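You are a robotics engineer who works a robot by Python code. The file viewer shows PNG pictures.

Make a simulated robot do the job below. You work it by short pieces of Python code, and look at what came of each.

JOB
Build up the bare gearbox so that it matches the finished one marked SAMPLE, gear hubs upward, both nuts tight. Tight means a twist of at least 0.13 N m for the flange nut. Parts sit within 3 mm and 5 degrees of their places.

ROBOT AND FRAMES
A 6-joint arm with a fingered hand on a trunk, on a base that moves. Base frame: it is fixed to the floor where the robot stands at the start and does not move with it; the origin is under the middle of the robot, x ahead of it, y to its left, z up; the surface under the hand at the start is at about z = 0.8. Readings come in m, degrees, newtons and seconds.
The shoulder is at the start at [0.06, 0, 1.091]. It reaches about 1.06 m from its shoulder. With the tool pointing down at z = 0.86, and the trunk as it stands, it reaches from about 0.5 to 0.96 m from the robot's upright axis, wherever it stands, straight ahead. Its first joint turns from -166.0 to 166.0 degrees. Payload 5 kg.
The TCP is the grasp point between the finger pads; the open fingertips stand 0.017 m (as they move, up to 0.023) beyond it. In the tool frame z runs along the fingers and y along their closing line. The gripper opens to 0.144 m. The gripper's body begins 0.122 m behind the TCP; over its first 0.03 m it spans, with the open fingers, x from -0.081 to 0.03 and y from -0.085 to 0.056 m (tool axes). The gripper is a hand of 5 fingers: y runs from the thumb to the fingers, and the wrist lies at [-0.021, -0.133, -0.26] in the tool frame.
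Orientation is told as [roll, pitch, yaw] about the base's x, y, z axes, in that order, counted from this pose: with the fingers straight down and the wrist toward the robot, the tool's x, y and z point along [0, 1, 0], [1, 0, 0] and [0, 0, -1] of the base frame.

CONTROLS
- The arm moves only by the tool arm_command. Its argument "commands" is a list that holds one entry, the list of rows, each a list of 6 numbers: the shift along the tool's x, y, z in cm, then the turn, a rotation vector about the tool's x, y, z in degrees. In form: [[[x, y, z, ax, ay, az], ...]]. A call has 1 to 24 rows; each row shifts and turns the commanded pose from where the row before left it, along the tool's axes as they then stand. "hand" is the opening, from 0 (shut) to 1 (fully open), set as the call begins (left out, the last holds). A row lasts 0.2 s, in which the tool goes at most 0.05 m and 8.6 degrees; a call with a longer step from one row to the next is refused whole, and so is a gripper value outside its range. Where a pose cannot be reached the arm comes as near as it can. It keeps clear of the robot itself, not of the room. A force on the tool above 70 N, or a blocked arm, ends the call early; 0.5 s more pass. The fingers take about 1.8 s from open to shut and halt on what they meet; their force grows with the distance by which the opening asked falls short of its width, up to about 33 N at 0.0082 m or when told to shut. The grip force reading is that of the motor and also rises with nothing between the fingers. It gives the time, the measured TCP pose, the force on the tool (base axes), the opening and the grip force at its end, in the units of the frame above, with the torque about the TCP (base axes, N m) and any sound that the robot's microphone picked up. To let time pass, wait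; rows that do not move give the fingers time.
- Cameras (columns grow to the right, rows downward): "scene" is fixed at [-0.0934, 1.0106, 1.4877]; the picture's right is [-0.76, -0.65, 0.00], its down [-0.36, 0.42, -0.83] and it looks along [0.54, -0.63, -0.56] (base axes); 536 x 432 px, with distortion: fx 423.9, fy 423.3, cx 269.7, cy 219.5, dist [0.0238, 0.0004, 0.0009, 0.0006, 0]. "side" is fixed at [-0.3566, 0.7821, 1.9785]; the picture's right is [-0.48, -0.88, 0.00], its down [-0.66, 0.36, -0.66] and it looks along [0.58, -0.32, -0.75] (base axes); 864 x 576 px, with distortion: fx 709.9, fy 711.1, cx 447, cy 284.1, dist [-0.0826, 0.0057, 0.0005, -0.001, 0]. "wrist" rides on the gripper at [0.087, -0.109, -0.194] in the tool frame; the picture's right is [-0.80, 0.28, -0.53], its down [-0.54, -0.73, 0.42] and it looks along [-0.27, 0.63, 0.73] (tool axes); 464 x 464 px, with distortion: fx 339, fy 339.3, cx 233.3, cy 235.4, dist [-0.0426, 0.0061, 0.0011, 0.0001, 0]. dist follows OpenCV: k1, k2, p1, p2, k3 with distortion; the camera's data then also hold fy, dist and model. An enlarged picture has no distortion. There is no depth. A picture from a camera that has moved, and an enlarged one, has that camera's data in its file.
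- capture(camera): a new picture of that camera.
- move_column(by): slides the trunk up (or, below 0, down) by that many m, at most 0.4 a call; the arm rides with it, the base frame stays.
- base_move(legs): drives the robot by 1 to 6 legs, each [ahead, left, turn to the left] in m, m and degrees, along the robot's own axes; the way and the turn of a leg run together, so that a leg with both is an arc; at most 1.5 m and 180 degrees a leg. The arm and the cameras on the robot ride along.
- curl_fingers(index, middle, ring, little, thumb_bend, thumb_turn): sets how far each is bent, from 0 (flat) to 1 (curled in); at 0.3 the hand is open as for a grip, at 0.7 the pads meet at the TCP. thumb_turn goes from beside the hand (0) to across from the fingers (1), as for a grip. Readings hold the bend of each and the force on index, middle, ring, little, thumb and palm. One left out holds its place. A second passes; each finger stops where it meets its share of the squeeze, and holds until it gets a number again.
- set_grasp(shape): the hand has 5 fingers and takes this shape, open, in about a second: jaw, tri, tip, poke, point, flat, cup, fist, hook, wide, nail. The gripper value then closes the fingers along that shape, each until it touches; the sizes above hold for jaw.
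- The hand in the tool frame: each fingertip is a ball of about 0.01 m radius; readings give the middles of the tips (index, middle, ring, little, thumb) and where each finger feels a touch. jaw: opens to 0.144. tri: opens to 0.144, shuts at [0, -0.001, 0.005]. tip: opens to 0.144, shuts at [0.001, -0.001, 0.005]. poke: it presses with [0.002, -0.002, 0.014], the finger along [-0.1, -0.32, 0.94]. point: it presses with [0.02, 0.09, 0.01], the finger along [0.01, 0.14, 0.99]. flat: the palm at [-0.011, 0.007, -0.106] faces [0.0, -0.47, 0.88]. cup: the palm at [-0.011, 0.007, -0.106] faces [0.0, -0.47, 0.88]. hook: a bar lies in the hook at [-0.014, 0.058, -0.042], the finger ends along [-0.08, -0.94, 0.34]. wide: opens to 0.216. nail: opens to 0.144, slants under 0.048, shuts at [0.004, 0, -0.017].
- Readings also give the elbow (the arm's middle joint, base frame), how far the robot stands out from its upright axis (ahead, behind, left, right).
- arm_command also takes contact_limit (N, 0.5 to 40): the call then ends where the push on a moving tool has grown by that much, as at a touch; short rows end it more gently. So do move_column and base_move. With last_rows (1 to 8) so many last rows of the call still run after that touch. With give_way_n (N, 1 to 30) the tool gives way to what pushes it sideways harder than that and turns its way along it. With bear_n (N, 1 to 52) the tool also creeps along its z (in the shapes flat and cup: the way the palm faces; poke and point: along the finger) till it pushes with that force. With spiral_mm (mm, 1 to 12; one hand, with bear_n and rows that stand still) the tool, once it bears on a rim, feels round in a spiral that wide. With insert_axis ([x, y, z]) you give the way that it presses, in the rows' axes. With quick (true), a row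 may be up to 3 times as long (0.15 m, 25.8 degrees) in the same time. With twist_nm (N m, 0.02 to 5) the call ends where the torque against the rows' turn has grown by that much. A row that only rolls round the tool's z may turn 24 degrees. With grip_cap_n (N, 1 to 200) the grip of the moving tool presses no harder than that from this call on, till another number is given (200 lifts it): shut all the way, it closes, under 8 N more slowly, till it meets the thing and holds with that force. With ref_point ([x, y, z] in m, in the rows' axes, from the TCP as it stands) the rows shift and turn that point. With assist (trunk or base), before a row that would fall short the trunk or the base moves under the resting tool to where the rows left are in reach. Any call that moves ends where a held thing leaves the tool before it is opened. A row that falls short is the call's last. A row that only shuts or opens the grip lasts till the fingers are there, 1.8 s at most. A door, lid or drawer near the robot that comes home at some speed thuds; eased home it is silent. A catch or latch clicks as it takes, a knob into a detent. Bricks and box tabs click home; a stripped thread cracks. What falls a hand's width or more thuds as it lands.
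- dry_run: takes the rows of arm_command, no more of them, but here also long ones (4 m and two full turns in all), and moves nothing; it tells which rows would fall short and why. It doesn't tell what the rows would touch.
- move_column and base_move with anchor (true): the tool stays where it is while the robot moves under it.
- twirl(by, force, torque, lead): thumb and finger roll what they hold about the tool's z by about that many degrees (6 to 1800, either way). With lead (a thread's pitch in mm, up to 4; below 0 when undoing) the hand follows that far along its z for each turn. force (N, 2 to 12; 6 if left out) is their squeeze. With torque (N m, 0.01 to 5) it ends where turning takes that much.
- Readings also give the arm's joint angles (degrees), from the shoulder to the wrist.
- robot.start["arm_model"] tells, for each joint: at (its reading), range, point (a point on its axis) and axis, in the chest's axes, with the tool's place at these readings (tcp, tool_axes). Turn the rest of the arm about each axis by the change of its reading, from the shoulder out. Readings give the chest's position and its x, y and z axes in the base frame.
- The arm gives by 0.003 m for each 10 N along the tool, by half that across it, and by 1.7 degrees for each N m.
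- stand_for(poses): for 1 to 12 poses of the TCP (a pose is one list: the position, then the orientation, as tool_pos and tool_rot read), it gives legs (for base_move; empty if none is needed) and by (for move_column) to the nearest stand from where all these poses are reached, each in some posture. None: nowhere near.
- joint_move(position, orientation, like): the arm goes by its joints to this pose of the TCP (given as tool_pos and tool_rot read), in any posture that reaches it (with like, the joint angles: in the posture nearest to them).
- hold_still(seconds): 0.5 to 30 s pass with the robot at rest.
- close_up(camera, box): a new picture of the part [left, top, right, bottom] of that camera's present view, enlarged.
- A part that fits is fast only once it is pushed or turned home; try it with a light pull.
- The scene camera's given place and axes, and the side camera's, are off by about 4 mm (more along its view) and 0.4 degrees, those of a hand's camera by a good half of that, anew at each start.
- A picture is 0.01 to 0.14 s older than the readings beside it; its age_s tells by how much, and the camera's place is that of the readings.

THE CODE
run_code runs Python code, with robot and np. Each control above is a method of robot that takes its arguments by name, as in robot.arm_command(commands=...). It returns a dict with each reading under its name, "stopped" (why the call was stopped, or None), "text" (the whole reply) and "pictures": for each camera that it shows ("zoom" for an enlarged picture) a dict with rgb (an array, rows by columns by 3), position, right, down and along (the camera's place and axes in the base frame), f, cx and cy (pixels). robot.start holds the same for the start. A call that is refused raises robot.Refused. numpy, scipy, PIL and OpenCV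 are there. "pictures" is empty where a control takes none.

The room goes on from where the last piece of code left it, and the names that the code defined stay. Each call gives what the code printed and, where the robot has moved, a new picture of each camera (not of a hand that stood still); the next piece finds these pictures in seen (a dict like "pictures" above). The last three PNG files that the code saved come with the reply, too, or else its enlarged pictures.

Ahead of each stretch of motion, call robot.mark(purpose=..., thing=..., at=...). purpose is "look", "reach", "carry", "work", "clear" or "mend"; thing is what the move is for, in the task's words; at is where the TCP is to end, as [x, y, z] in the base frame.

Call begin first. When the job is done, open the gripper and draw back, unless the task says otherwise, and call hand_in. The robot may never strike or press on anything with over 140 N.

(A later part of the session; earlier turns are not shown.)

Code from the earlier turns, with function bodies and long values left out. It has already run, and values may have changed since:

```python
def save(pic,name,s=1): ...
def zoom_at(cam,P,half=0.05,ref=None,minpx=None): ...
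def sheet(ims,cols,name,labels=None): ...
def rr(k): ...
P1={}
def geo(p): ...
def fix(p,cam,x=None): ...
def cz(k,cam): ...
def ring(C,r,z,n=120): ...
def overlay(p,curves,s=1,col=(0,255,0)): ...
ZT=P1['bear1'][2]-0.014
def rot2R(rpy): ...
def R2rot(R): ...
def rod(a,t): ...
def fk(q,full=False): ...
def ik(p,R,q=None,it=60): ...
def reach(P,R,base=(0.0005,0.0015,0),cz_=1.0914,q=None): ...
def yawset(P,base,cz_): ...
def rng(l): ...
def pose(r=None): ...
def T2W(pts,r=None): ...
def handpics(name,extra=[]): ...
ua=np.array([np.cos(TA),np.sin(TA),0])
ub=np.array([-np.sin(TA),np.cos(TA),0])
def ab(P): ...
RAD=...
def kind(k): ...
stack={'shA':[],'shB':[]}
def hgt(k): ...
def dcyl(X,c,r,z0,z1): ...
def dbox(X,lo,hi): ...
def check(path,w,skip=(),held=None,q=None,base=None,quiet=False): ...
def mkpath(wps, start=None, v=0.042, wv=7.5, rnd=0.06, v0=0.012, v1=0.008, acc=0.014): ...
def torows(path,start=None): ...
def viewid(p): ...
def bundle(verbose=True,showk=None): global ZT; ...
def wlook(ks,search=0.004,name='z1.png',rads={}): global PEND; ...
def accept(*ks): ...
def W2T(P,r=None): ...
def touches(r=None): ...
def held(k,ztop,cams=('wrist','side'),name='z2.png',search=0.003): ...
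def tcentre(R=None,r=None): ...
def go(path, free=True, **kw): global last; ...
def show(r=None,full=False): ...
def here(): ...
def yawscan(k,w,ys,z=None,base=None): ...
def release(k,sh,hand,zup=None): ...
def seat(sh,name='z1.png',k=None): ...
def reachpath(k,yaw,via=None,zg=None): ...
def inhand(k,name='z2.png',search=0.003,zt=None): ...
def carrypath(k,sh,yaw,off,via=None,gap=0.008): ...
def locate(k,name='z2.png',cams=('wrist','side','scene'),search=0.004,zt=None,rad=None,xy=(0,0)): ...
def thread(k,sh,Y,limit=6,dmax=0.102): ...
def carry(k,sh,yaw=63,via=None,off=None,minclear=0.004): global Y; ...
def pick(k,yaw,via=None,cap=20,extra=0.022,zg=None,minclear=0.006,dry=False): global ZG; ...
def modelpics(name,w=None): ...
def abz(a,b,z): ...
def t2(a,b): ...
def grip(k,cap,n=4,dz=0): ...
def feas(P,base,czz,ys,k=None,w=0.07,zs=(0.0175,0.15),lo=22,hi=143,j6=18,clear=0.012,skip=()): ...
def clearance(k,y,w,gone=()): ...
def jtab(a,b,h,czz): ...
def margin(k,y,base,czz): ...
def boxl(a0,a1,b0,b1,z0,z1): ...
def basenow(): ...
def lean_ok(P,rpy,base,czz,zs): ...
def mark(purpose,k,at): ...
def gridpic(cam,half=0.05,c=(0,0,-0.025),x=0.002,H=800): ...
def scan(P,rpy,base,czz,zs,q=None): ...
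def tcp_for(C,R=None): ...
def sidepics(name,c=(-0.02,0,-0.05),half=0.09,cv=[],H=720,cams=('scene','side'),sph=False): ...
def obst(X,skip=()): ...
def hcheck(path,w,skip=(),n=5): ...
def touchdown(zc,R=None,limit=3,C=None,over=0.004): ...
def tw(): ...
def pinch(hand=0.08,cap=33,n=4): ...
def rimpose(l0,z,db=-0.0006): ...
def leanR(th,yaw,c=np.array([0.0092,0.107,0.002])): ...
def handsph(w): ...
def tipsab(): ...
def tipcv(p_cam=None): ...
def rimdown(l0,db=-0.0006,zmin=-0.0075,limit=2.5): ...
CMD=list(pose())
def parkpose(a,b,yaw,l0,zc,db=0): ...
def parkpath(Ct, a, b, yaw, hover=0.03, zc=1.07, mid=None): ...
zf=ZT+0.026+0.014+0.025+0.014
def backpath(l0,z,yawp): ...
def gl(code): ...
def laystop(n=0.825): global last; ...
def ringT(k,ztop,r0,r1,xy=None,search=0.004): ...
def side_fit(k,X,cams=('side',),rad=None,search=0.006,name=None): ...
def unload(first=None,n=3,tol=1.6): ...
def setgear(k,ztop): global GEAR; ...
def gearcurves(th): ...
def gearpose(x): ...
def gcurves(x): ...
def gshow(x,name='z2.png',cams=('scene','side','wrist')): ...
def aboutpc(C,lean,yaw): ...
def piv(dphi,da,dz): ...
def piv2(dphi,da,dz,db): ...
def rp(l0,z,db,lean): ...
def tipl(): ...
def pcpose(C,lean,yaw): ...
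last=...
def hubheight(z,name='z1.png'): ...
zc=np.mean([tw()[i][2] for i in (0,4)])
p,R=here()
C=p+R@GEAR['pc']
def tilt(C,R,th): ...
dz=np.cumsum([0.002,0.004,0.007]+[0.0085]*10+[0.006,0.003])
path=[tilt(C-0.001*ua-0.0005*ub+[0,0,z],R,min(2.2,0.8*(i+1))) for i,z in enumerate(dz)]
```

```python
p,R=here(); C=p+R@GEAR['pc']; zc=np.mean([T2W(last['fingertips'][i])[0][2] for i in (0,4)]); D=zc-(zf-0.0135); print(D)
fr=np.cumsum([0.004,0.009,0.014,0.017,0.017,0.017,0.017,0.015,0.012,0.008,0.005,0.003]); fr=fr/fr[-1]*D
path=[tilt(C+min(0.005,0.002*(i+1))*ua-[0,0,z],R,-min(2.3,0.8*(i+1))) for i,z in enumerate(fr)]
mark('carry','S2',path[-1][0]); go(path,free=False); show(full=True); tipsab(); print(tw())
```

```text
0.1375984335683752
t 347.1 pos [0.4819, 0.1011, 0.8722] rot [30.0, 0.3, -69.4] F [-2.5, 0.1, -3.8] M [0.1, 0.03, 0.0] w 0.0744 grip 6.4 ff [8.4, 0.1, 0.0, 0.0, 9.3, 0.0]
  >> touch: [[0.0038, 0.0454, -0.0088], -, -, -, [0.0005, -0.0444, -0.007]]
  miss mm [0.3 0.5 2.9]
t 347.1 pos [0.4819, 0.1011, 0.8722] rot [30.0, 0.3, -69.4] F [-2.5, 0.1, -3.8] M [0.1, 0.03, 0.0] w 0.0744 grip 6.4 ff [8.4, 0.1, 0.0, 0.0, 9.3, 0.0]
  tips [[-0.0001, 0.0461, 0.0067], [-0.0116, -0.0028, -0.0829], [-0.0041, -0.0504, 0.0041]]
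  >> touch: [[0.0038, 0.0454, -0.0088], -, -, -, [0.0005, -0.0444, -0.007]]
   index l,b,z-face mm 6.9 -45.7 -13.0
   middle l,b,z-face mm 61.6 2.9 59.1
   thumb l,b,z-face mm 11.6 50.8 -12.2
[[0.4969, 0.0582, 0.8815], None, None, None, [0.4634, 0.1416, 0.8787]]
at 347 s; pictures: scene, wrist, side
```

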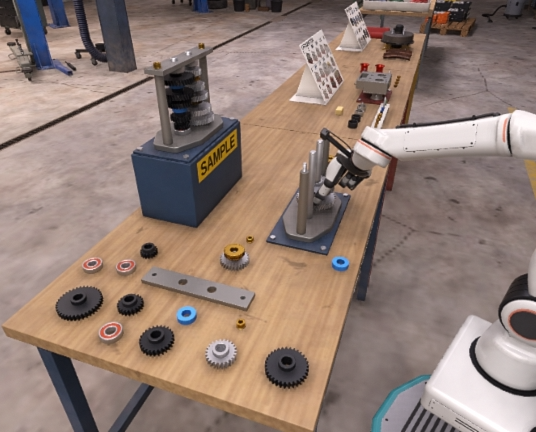

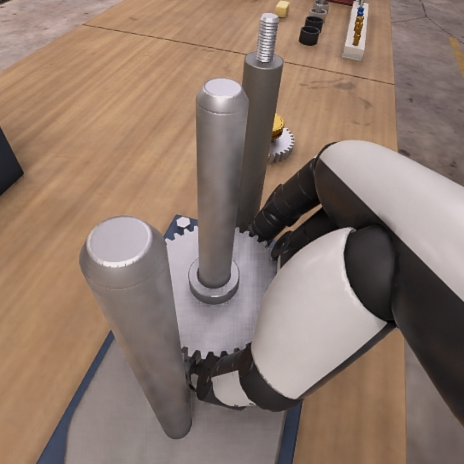

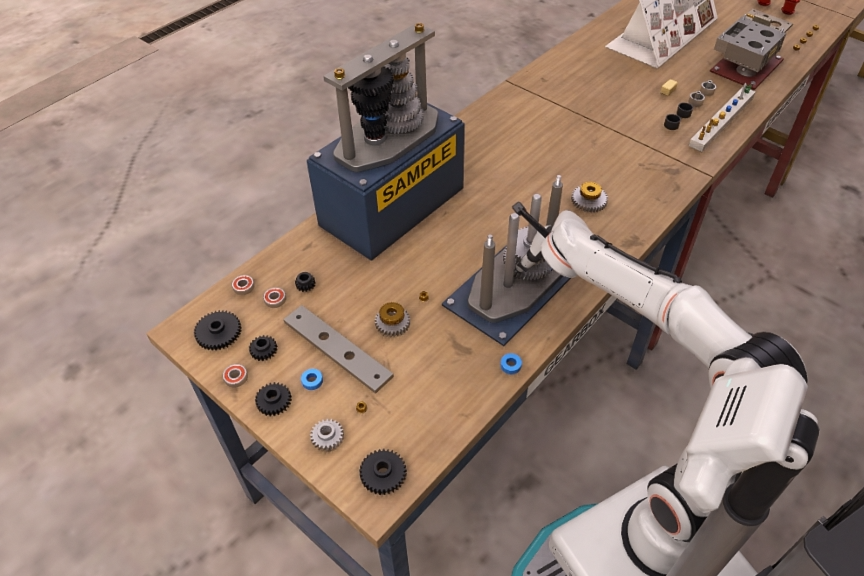

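```python
import inspect
X=np.r_[P1['shB'][:2],0.895]
ps=[fix(zoom_at(c,X,0.085),c) for c in ('scene','side','wrist')]
cv=[ring(X,RAD['S2'],0.8791),ring(X,RAD['S2'],0.894),ring(X,RAD['S2'],0.880)]
ims=[overlay(q,[],620/q['rgb'].shape[0]) for q in ps]
sheet(ims,3,'z1.png')
ims=[overlay(q,cv,620/q['rgb'].shape[0]) for q in ps]
sheet(ims,3,'z2.png')
tipsab(); print(tw())
```

```text
index l,b,z-face mm 6.9 -45.7 -13.0
   middle l,b,z-face mm 61.6 2.9 59.1
   thumb l,b,z-face mm 11.6 50.8 -12.2
[[0.4969, 0.0582, 0.8815], None, None, None, [0.4634, 0.1416, 0.8787]]
at 347 s; pictures: none, as the robot has not moved
```

View z1.png

```text
The path z1.png is not an absolute path, it should start with `/`. Maybe you meant /z1.png?
```

```python
import os; print(os.getcwd())
ims=[overlay(q,[],560/q['rgb'].shape[0]) for q in ps]
sheet(ims,3,'z1.png')
ims=[overlay(q,cv,560/q['rgb'].shape[0]) for q in ps]
sheet(ims,3,'z2.png')
```

```text
/workdir/runs/start0
at 347 s; pictures: none, as the robot has not moved
```

View /workdir/runs/start0/z1.png

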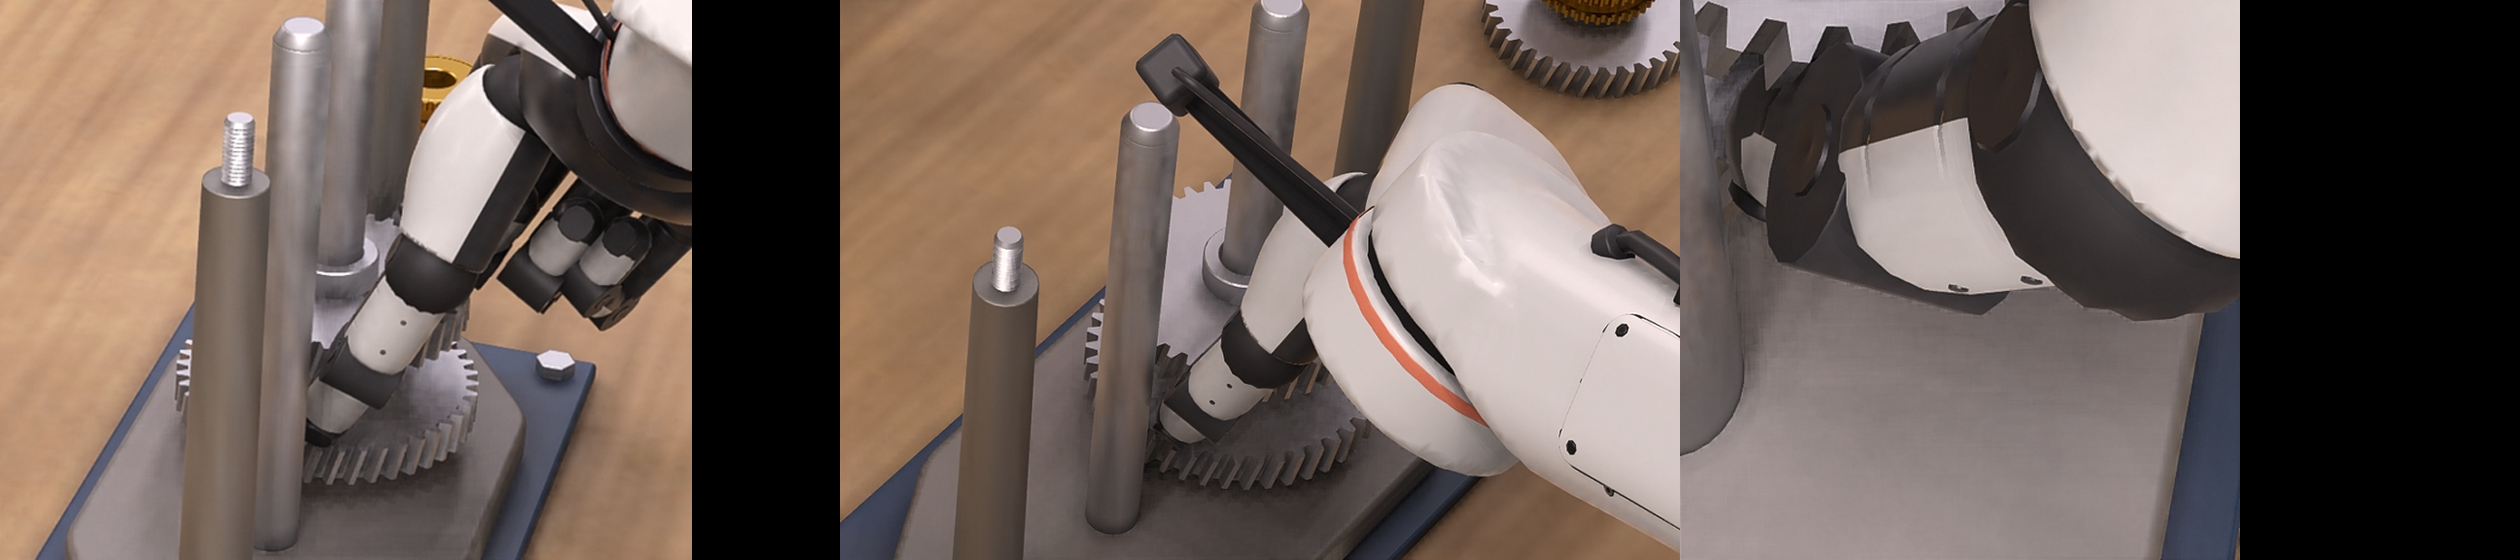

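```python
X=np.r_[P1['shB'][:2],0.895]
ps=[fix(zoom_at(c,X,0.05),c) for c in ('scene','side')]
zt=0.8945
cv=[ring(X,RAD['S2'],zt),ring(X,RAD['S2'],zt-0.014),ring(X,0.016,zt+0.011),ring(X,RAD['S1'],0.8541)]
ims=[overlay(q,cv,600/q['rgb'].shape[0]) for q in ps]
sheet(ims,2,'z2.png')
save(robot.capture(camera='wrist')['pictures']['wrist'],'z1.png',2)
```

```text
at 347 s; pictures: z2.png, z1.png
```

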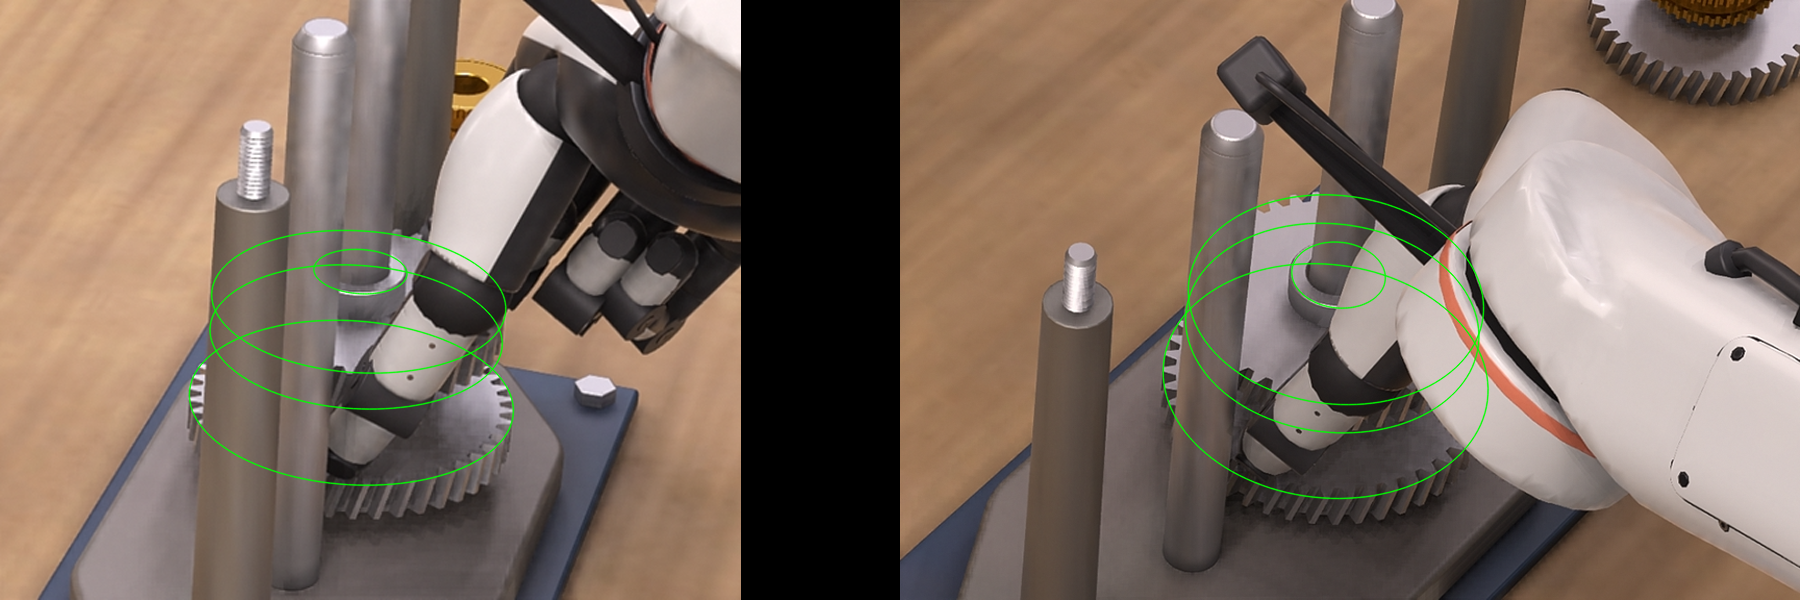

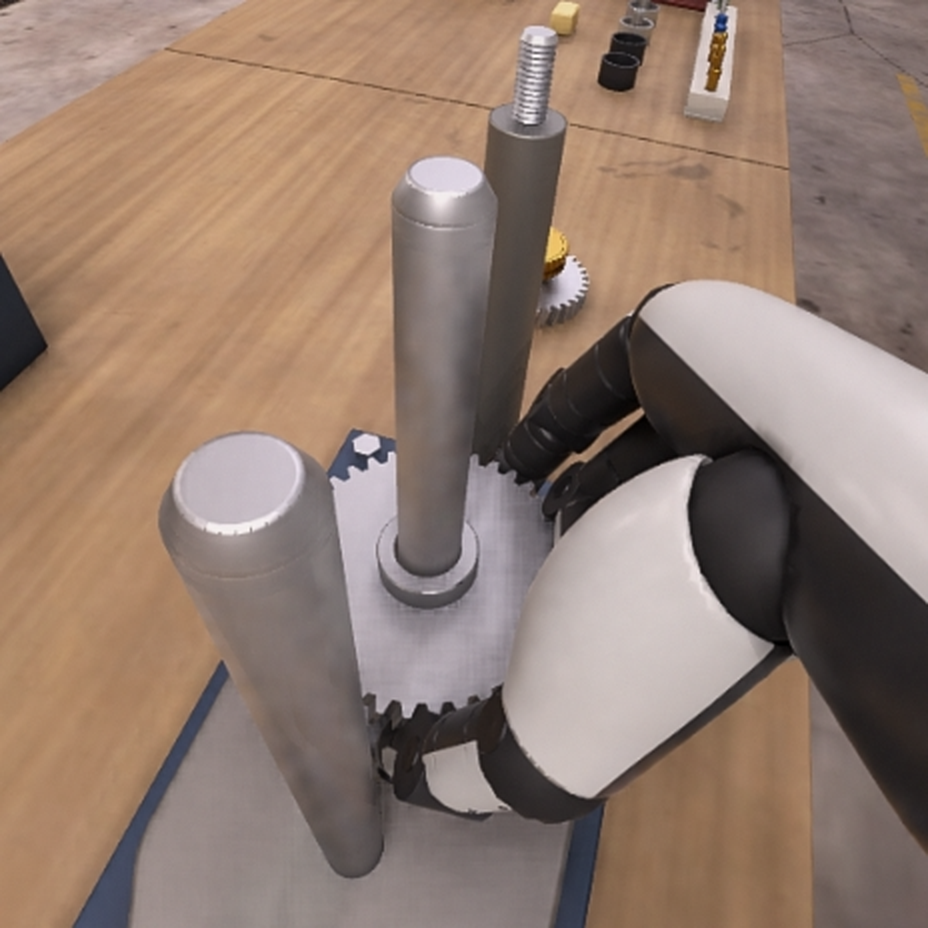

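```python
p,R=here(); print(p,R2rot(R))
mark('mend','S2',p+[0,0,0.012])
path=[(p+np.array([0,0,d]),R) for d in (0.002,0.005,0.008,0.011,0.012,0.012,0.012)]
go(path,free=False); print(last.get('mean force')); tipsab(); print(tw()); print(last['touch'])
```

```text
[0.48161821 0.10064452 0.86930063] [ 29.80017453   0.20000015 -69.49999924]
t 348.8 pos [0.4818, 0.0997, 0.8827] rot [30.0, 0.0, -69.4] F [-2.9, 2.5, -12.4] M [0.1, -0.03, 0.04] w 0.0749 grip 10.1 ff [11.2, 0.1, 0.0, 0.0, 13.6, 0.0]
  >> mean force: [-2.34, 2.55, -15.91]
  >> touch: [[0.003, 0.0452, -0.0081], -, -, -, [-0.0016, -0.0459, -0.0071]]
  miss mm [ 0.2 -0.9  1.4]
[-2.34, 2.55, -15.91]
   index l,b,z-face mm 9.1 -48.1 -1.7
   middle l,b,z-face mm 62.2 1.9 69.6
   thumb l,b,z-face mm 12.2 49.5 -2.0
[[0.4963, 0.0569, 0.8912], None, None, None, [0.461, 0.1409, 0.888]]
[[0.003, 0.0452, -0.0081], None, None, None, [-0.0016, -0.0459, -0.0071]]
at 349 s; pictures: scene, wrist, side
```

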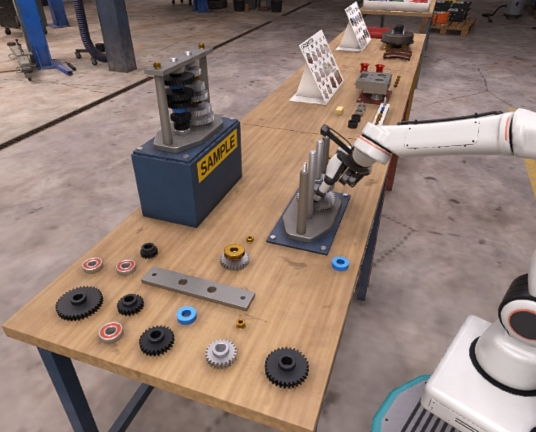

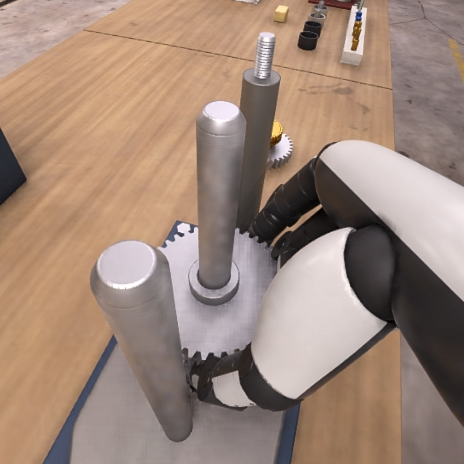

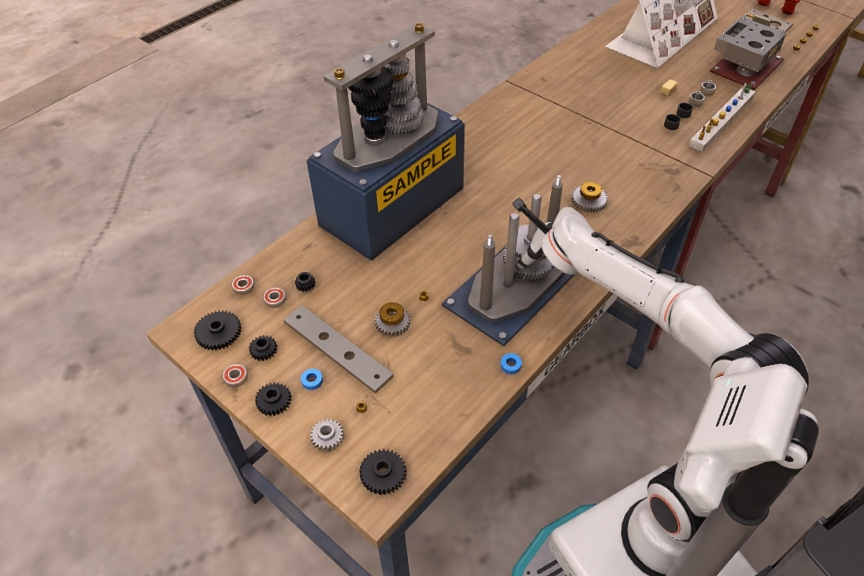

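```python
mark('mend','S2',pose()[0])
for n in (0.965,):
    last=robot.curl_fingers(middle=n); print(last['bend'],last['finger forces'],last['ft_force'],last['touch'])
show(full=True); tipsab(); print(tw())
X=T2W(np.array([-0.005,0.015,-0.04]))[0]
ps=[fix(zoom_at(c,X,0.035),c) for c in ('scene','wrist')]
sheet([overlay(q,[],600/q['rgb'].shape[0]) for q in ps],2,'z1.png')
```

```text
[0.49, 0.98, 1.0, 1.0, 0.48, 1.0] [12.4, 1.6, 0.1, 0.1, 12.5, 0.0] [-2.8, 1.5, -12.9] [[0.0034, 0.0452, -0.0081], [-0.0175, 0.0195, -0.0359], None, None, [-0.0009, -0.0461, -0.0069]]
t 349.6 pos [0.4819, 0.0994, 0.8827] rot [30.0, 0.0, -69.4] F [-2.8, 1.5, -12.9] M [0.14, 0.06, 0.03] w 0.0822 grip 12.8 ff [12.4, 1.6, 0.1, 0.1, 12.5, 0.0]
  tips [[-0.0011, 0.0467, 0.0044], [-0.0133, -0.0103, -0.0766], [-0.0043, -0.0504, 0.0046]]
  >> mean force: [-2.47, 1.76, -13.23]
  >> touch: [[0.0034, 0.0452, -0.0081], [-0.0175, 0.0195, -0.0359], -, -, [-0.0009, -0.0461, -0.0069]]
   index l,b,z-face mm 9.5 -47.9 -0.8
   middle l,b,z-face mm 60.6 9.1 63.3
   thumb l,b,z-face mm 12.2 49.2 -2.5
[[0.4968, 0.0567, 0.8914], [0.4578, 0.0695, 0.905], None, None, [0.4617, 0.1411, 0.8882]]
at 350 s; pictures: scene, wrist, side, z1.png
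```

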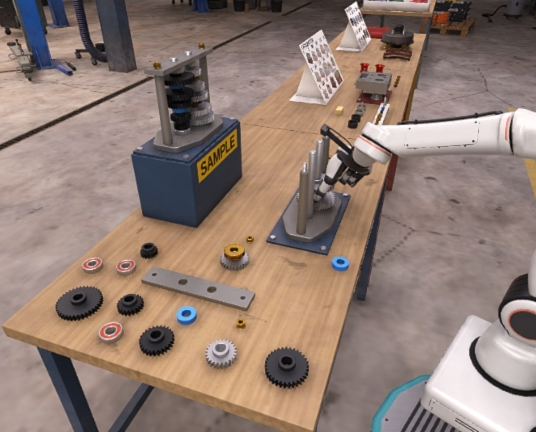

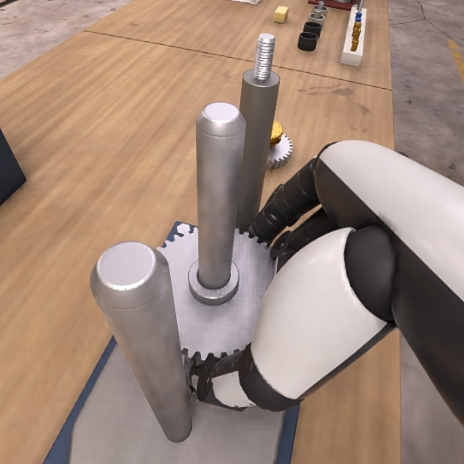

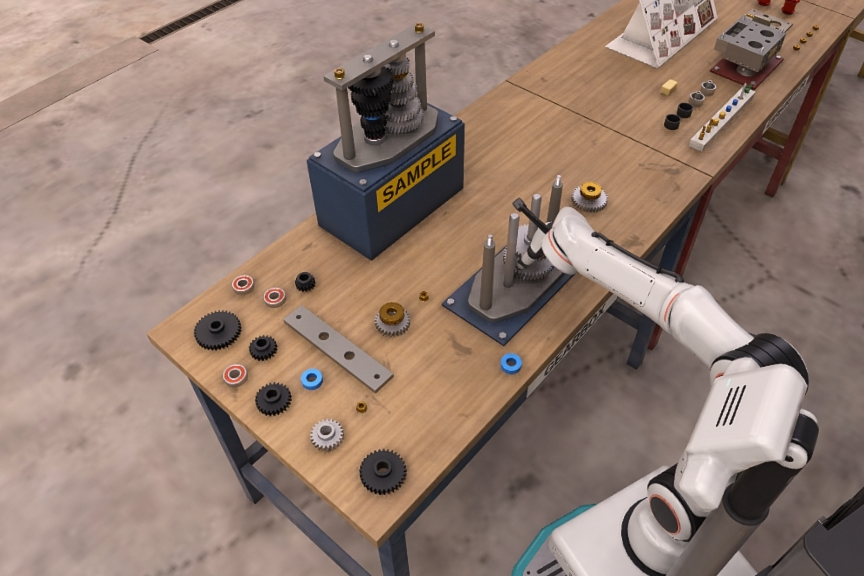

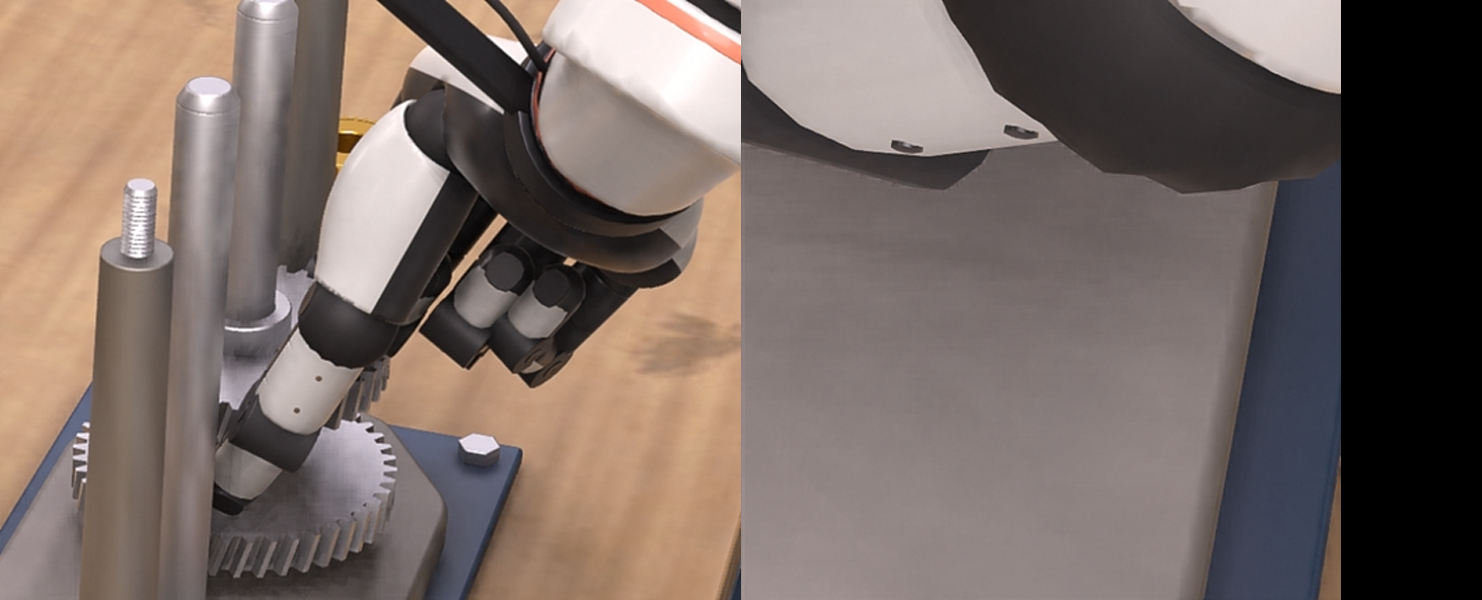

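```python
last=robot.curl_fingers(middle=0.98); print(last['bend'],last['finger forces'],last['ft_force'],last['touch'])
p,R=here()
e=p+[0,0,0.112]+0.0005*ua+0.001*ub
mark('mend','S2',e)
path=mkpath([(e,R2rot(R))],start=here(),v=0.012,v0=0.003,v1=0.003,acc=0.003)
go(path+[path[-1]]*2,free=False); tipsab(); print(tw()); print(last['touch'],last['bend'])
```

```text
[0.49, 0.97, 1.0, 1.0, 0.48, 1.0] [12.6, 3.4, 0.0, 0.0, 12.8, 0.1] [-2.9, 0.4, -12.6] [[0.0022, 0.0447, -0.0082], [-0.0167, 0.0185, -0.0364], None, None, [-0.0006, -0.0461, -0.0069]]
t 354.0 pos [0.481, 0.1013, 0.9986] rot [30.0, -0.2, -69.5] F [-3.6, -1.1, -9.1] M [0.03, -0.03, -0.05] w 0.0831 grip 11.4 ff [11.2, 0.7, 0.0, 0.0, 11.1, 0.1]
  >> mean force: [-2.97, -1.61, -10.08]
  >> touch: [[0.0032, 0.0462, -0.0076], [-0.0176, 0.0202, -0.0357], -, -, [-0.0009, -0.045, -0.0057]]
  miss mm [-0.7 -0.5  5.3]
   index l,b,z-face mm 10.3 -47.2 114.8
   middle l,b,z-face mm 61.5 14.4 180.4
   thumb l,b,z-face mm 13.5 50.5 112.9
[[0.4962, 0.0577, 1.0069], [0.4571, 0.0709, 1.0208], None, None, [0.4618, 0.1422, 1.0029]]
[[0.0032, 0.0462, -0.0076], [-0.0176, 0.0202, -0.0357], None, None, [-0.0009, -0.045, -0.0057]] [0.49, 0.98, 1.0, 1.0, 0.49, 1.0]
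at 354 s; pictures: scene, wrist, side
```

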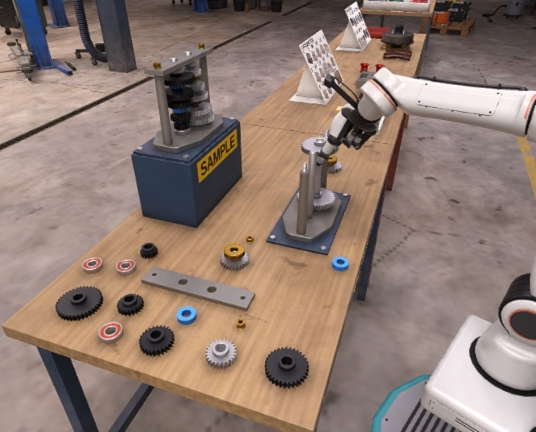

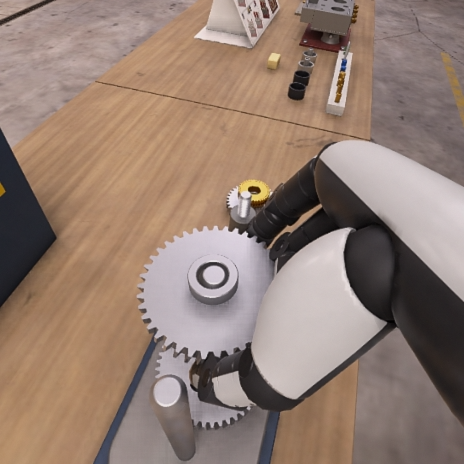

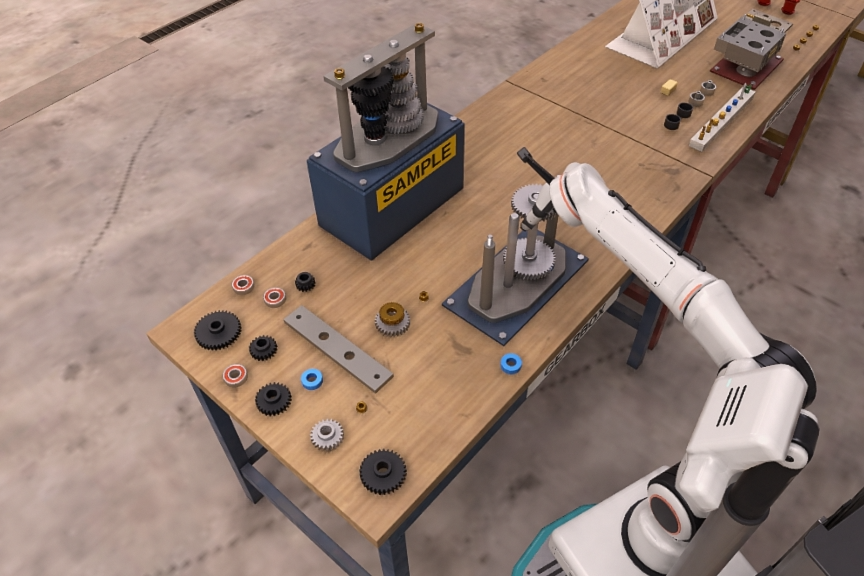

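```python
setgear('S2',1.0193+0.011); print(GEAR)
p,R=here()
mark('mend','S2',p+[0,0,0.034])
go([(p+np.array([0,0,d]),R) for d in (0.003,0.006,0.009,0.012,0.015,0.016,0.016)],free=False); tipsab(); print(tw()); print(last['bend'])
gshow([0,0,0,0,0],'z1.png',cams=('side','wrist'))
```

```text
{'k': 'S2', 'pc': array([ 0.00115,  0.0006 , -0.00665]), 'ax': array([ 0.04490106,  0.99877471, -0.02080781]), 'top': array([ 0.0253029 ,  0.00099511, -0.02199158]), 'up': array([ 0.49999695,  0.00349065, -0.86602013])}
t 355.6 pos [0.4815, 0.1012, 1.0131] rot [29.8, 0.0, -69.6] F [-2.1, -0.5, -7.6] M [-0.02, 0.08, 0.04] w 0.0832 grip 13.9 ff [12.2, 4.3, 0.0, 0.0, 11.4, 0.1]
  >> touch: [[0.0029, 0.0462, -0.0067], [-0.0164, 0.021, -0.0348], -, -, [0.0, -0.0451, -0.0067]]
  miss mm [ 0.5 -0.1 -1.5]
   index l,b,z-face mm 8.5 -47.0 129.6
   middle l,b,z-face mm 59.4 13.8 193.0
   thumb l,b,z-face mm 11.8 50.5 128.3
[[0.4968, 0.0576, 1.0204], [0.4593, 0.0705, 1.0351], None, None, [0.4627, 0.1423, 1.0189]]
[0.49, 0.98, 1.0, 1.0, 0.49, 1.0]
at 356 s; pictures: scene, wrist, side, z1.png
```

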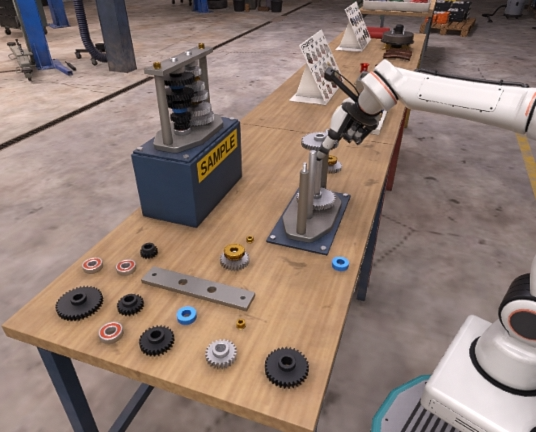

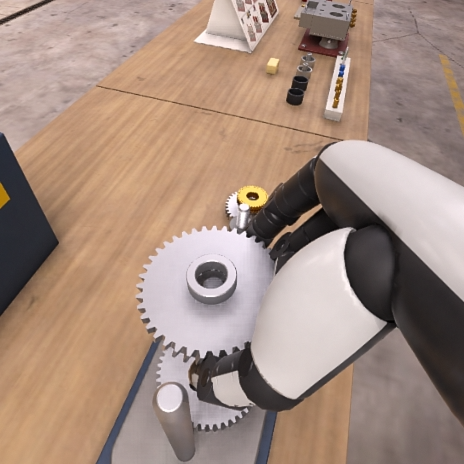

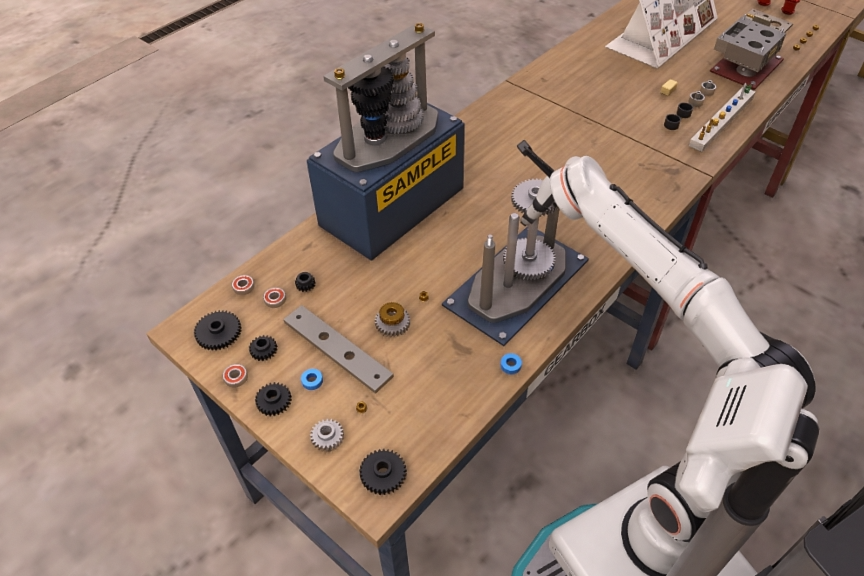

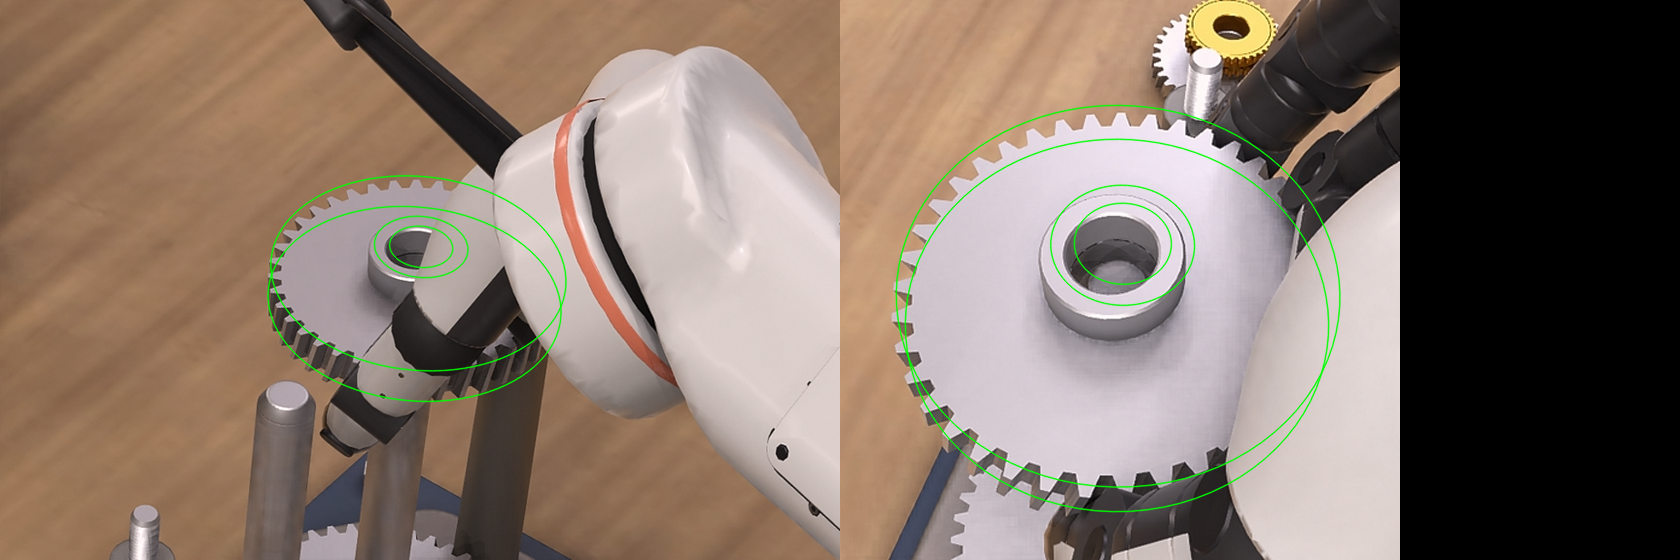

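```python
p,R=here(); C=p+R@GEAR['pc']
mark('mend','S2',p+[0,0,0.05])
path=[(p+np.array([0,0,d]),R) for d in (0.003,0.006,0.009,0.012)]
for d,th in ((0.016,0.7),(0.021,2),(0.027,4),(0.033,6),(0.039,8),(0.044,9.3),(0.047,10),(0.047,10)):
    path.append(pcpose(C+[0,0,d],30+th,-69.4))
go(path,free=False); tipsab(); print(tw()); print(last['bend'])
print(RAD, P1['brass2'],P1['S3'],P1['S4'],P1['brass1'])
gshow([3,0,0,0,0],'z1.png',cams=('side','wrist'))
```

```text
t 358.4 pos [0.4821, 0.1016, 1.0603] rot [39.9, 0.3, -69.2] F [0.6, 0.6, -7.1] M [-0.02, 0.06, 0.0] w 0.0831 grip 13.5 ff [11.4, 3.8, 0.0, 0.0, 11.1, 0.1]
  >> touch: [[0.0034, 0.0463, -0.0058], [-0.0165, 0.0192, -0.0343], -, -, [0.001, -0.045, -0.0058]]
  miss mm [ 0.1 -0.1 -1.8]
   index l,b,z-face mm 6.7 -46.8 177.0
   middle l,b,z-face mm 68.4 13.3 230.7
   thumb l,b,z-face mm 10.4 50.7 175.6
[[0.4975, 0.0579, 1.0667], [0.4565, 0.0713, 1.0759], None, None, [0.4634, 0.1426, 1.0656]]
[0.49, 0.97, 1.0, 1.0, 0.49, 1.0]
{'bear': 0.0235, 'blue': 0.021, 'brass': 0.026, 'K1': 0.022, 'K2': 0.0282, 'K3': 0.0345, 'K4': 0.042, 'K5': 0.0483, 'S1': 0.057, 'S2': 0.0508, 'S3': 0.0445, 'S4': 0.037, 'S5': 0.0308, 'nut': 0.011} [ 0.61932868 -0.16385212  0.83909981] [ 0.6185     -0.1638      0.82509981] [0.51061918 0.43255531 0.82509981] [0.77702643 0.56343231 0.81450919]
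at 358 s; pictures: scene, wrist, side, z1.png
```

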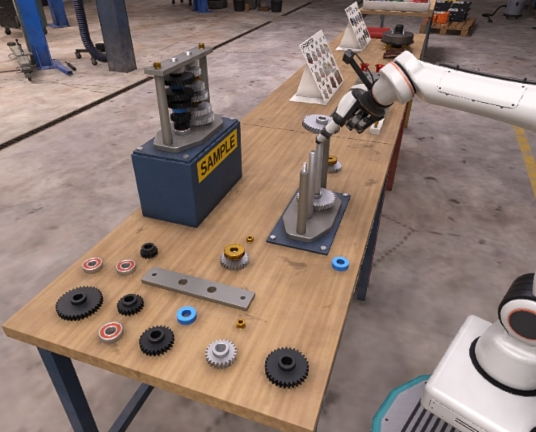

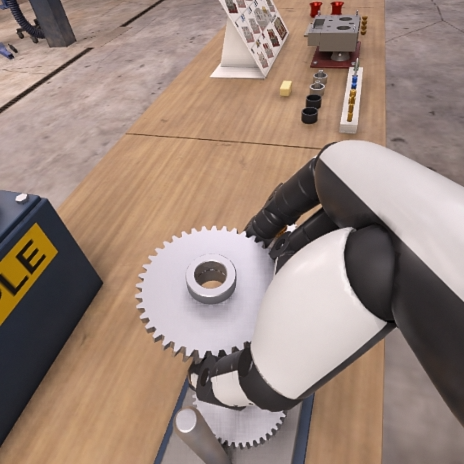

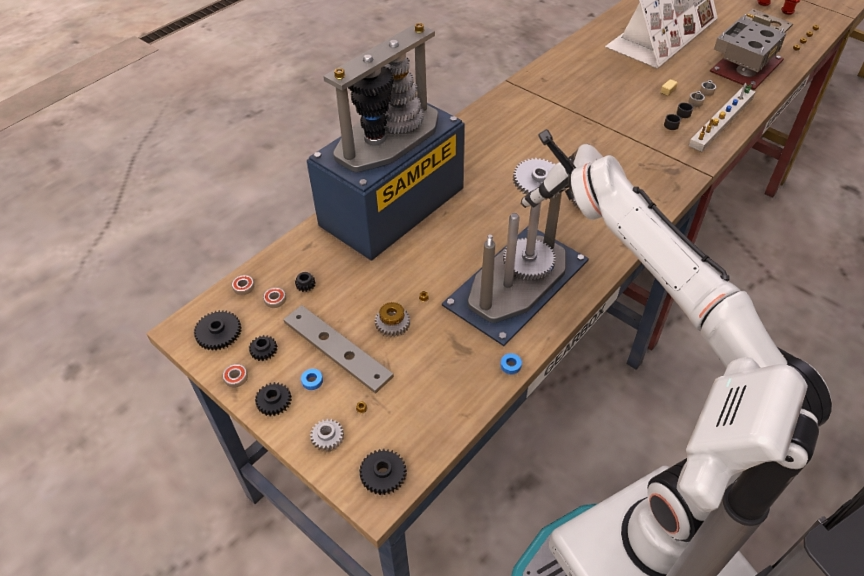

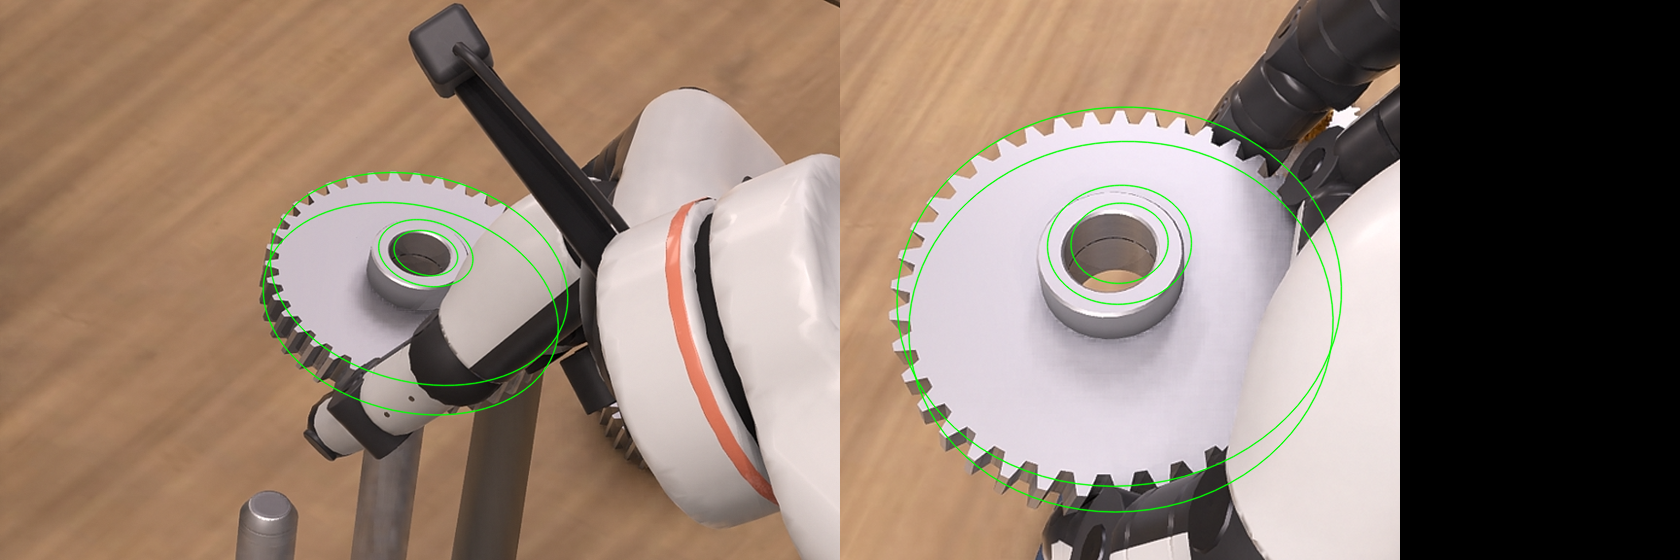

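```python
top,up,u,v=gearpose([3,0,0,0,0]); Ct=top-0.025*up; print(Ct,up)
p,R=here()
def landpose(Ct,P,lean,yaw):
    Rp=rot2R([lean,0,yaw]); return np.array(P,float)-Rp@Ct,Rp
for yw in (-69.4,-80,-60):
    e,Rp=landpose(Ct,P1['brass2'],33,yw)
    wps=[(p+[0.0,-0.03,0.028],[40,0,-69.4]),(np.r_[e[:2]+0.06*ub[:2],1.085],[40,0,0.3*-69.4+0.7*yw]),(e+[0,0,0.09],[37,0,yw]),(e+[0,0,0.022],[33,0,yw])]
    path=mkpath(wps,start=here(),v=0.028,wv=5,rnd=[0.03,0.08,0.05],v0=0.005,v1=0.005,acc=0.006)
    print(yw,e.round(4),(Rp@up).round(3)); check(path+[(e,Rp)],0.08,skip=('S2','S3','brass2'))
    print(robot.dry_run(commands=[torows(path+[(e,Rp)],tuple(CMD))[:24]])['text'][:300])
```

```text
[0.01245694 0.00093589 0.00025866] [ 0.54457909  0.00205543 -0.83870698]
-69.4 [ 0.6091 -0.1667  0.8325] [ 0.001 -0.002  1.   ]
rows 22 ik err 0.0000 max dq [3. 3. 0. 4. 3. 3. 4.] q end [ 27.  25.   0.  85. -20.  26.  58.] 
  nearest [('table', (0.018, 21, 0)), ('postR', (0.0266, 0, 0)), ('shA', (0.0282, 0, 10)), ('shB', (0.0406, 0, 10))]
every row is in reach
fingertips at the last pose, as now bent (base frame): [[0.629, -0.21, 0.826], [0.556, -0.172, 0.887], [0.533, -0.189, 0.889], [0.515, -0.193, 0.886], [0.591, -0.12, 0.825]]
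-80 [ 0.6087 -0.1648  0.8325] [ 0.    -0.002  1.   ]
rows 22 ik err 0.0000 max dq [3. 3. 0. 4. 2. 3. 4.] q end [ 23.  25.   0.  85. -44.  33.  85.] 
  nearest [('table', (0.018, 21, 0)), ('postR', (0.0266, 0, 0)), ('shA', (0.0282, 0, 10)), ('shB', (0.0406, 0, 10))]
every row is in reach
fingertips at the last pose, as now bent (base frame): [[0.62, -0.211, 0.826], [0.555, -0.16, 0.887], [0.529, -0.172, 0.889], [0.511, -0.173, 0.886], [0.599, -0.115, 0.825]]
-60 [ 0.6097 -0.1683  0.8325] [ 0.001 -0.002  1.   ]
rows 22 ik err 0.0000 max dq [4. 4. 0. 4. 5. 3. 5.] q end [30. 27.  0. 83.  4. 27. 26.] 
  nearest [('table', (0.018, 21, 0)), ('postR', (0.0266, 0, 0)), ('shA', (0.0283, 0, 10)), ('shB', (0.0406, 0, 10))]
every row is in reach
fingertips at the last pose, as now bent (base frame): [[0.636, -0.208, 0.826], [0.558, -0.183, 0.887], [0.538, -0.203, 0.889], [0.521, -0.21, 0.886], [0.584, -0.125, 0.825]]
at 358 s; pictures: scene, wrist, side
```

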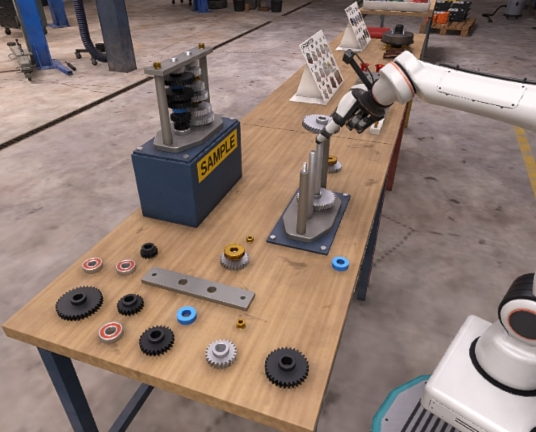

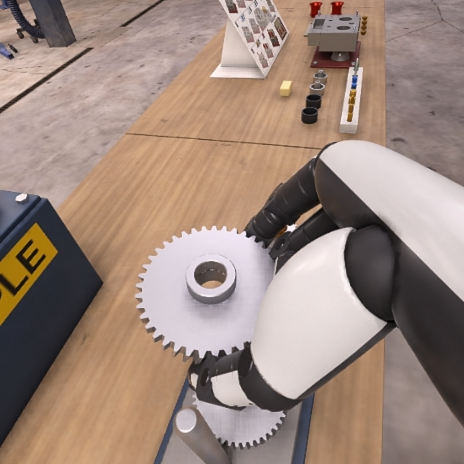

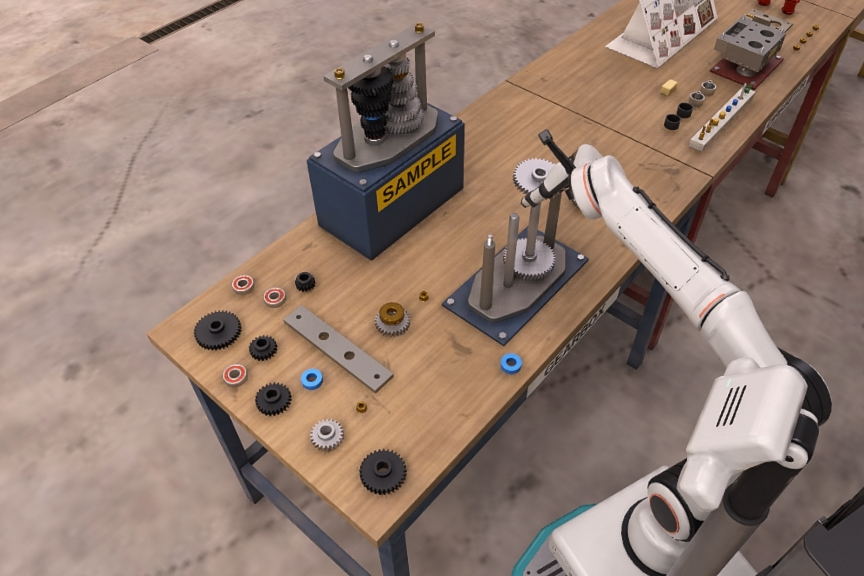

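```python
yw=-76; p,R=here()
e,Rp=landpose(Ct,P1['brass2'],33,yw)
wps=[(p+[0.0,-0.03,0.028],[40,0,-69.4]),(np.r_[e[:2]+0.06*ub[:2],1.085],[40,0,0.3*-69.4+0.7*yw]),(e+[0,0,0.09],[37,0,yw]),(e+[0,0,0.022],[33,0,yw])]
path=mkpath(wps,start=here(),v=0.028,wv=5,rnd=[0.03,0.08,0.05],v0=0.005,v1=0.005,acc=0.006)
mark('mend','S2',e)
go(path); print(last['touch'])
B=P1['brass2']
top,up,u,v=gearpose([3,0,0,0,0])
cv=gcurves([3,0,0,0,0])+[ring(B,0.026,B[2]),ring(B,RAD['S3'],ZT+0.014)]
ps=[fix(zoom_at(c,B+[0,0,0.015],0.07),c) for c in ('side','wrist')]
sheet([overlay(q,cv,600/q['rgb'].shape[0]) for q in ps],2,'z1.png')
```

```text
t 363.5 pos [0.6081, -0.1649, 0.8524] rot [33.1, 0.5, -75.9] F [0.0, -1.8, -7.9] M [-0.02, 0.09, -0.01] w 0.0831 grip 12.8 ff [11.3, 3.8, 0.1, 0.0, 11.1, 0.0]
  >> touch: [[0.0031, 0.046, -0.0054], [-0.015, 0.018, -0.0352], -, -, [0.0001, -0.0443, -0.006]]
  miss mm [-0.7  0.6 -2.1]
[[0.0031, 0.046, -0.0054], [-0.015, 0.018, -0.0352], None, None, [0.0001, -0.0443, -0.006]]
at 364 s; pictures: scene, wrist, side, z1.png
```

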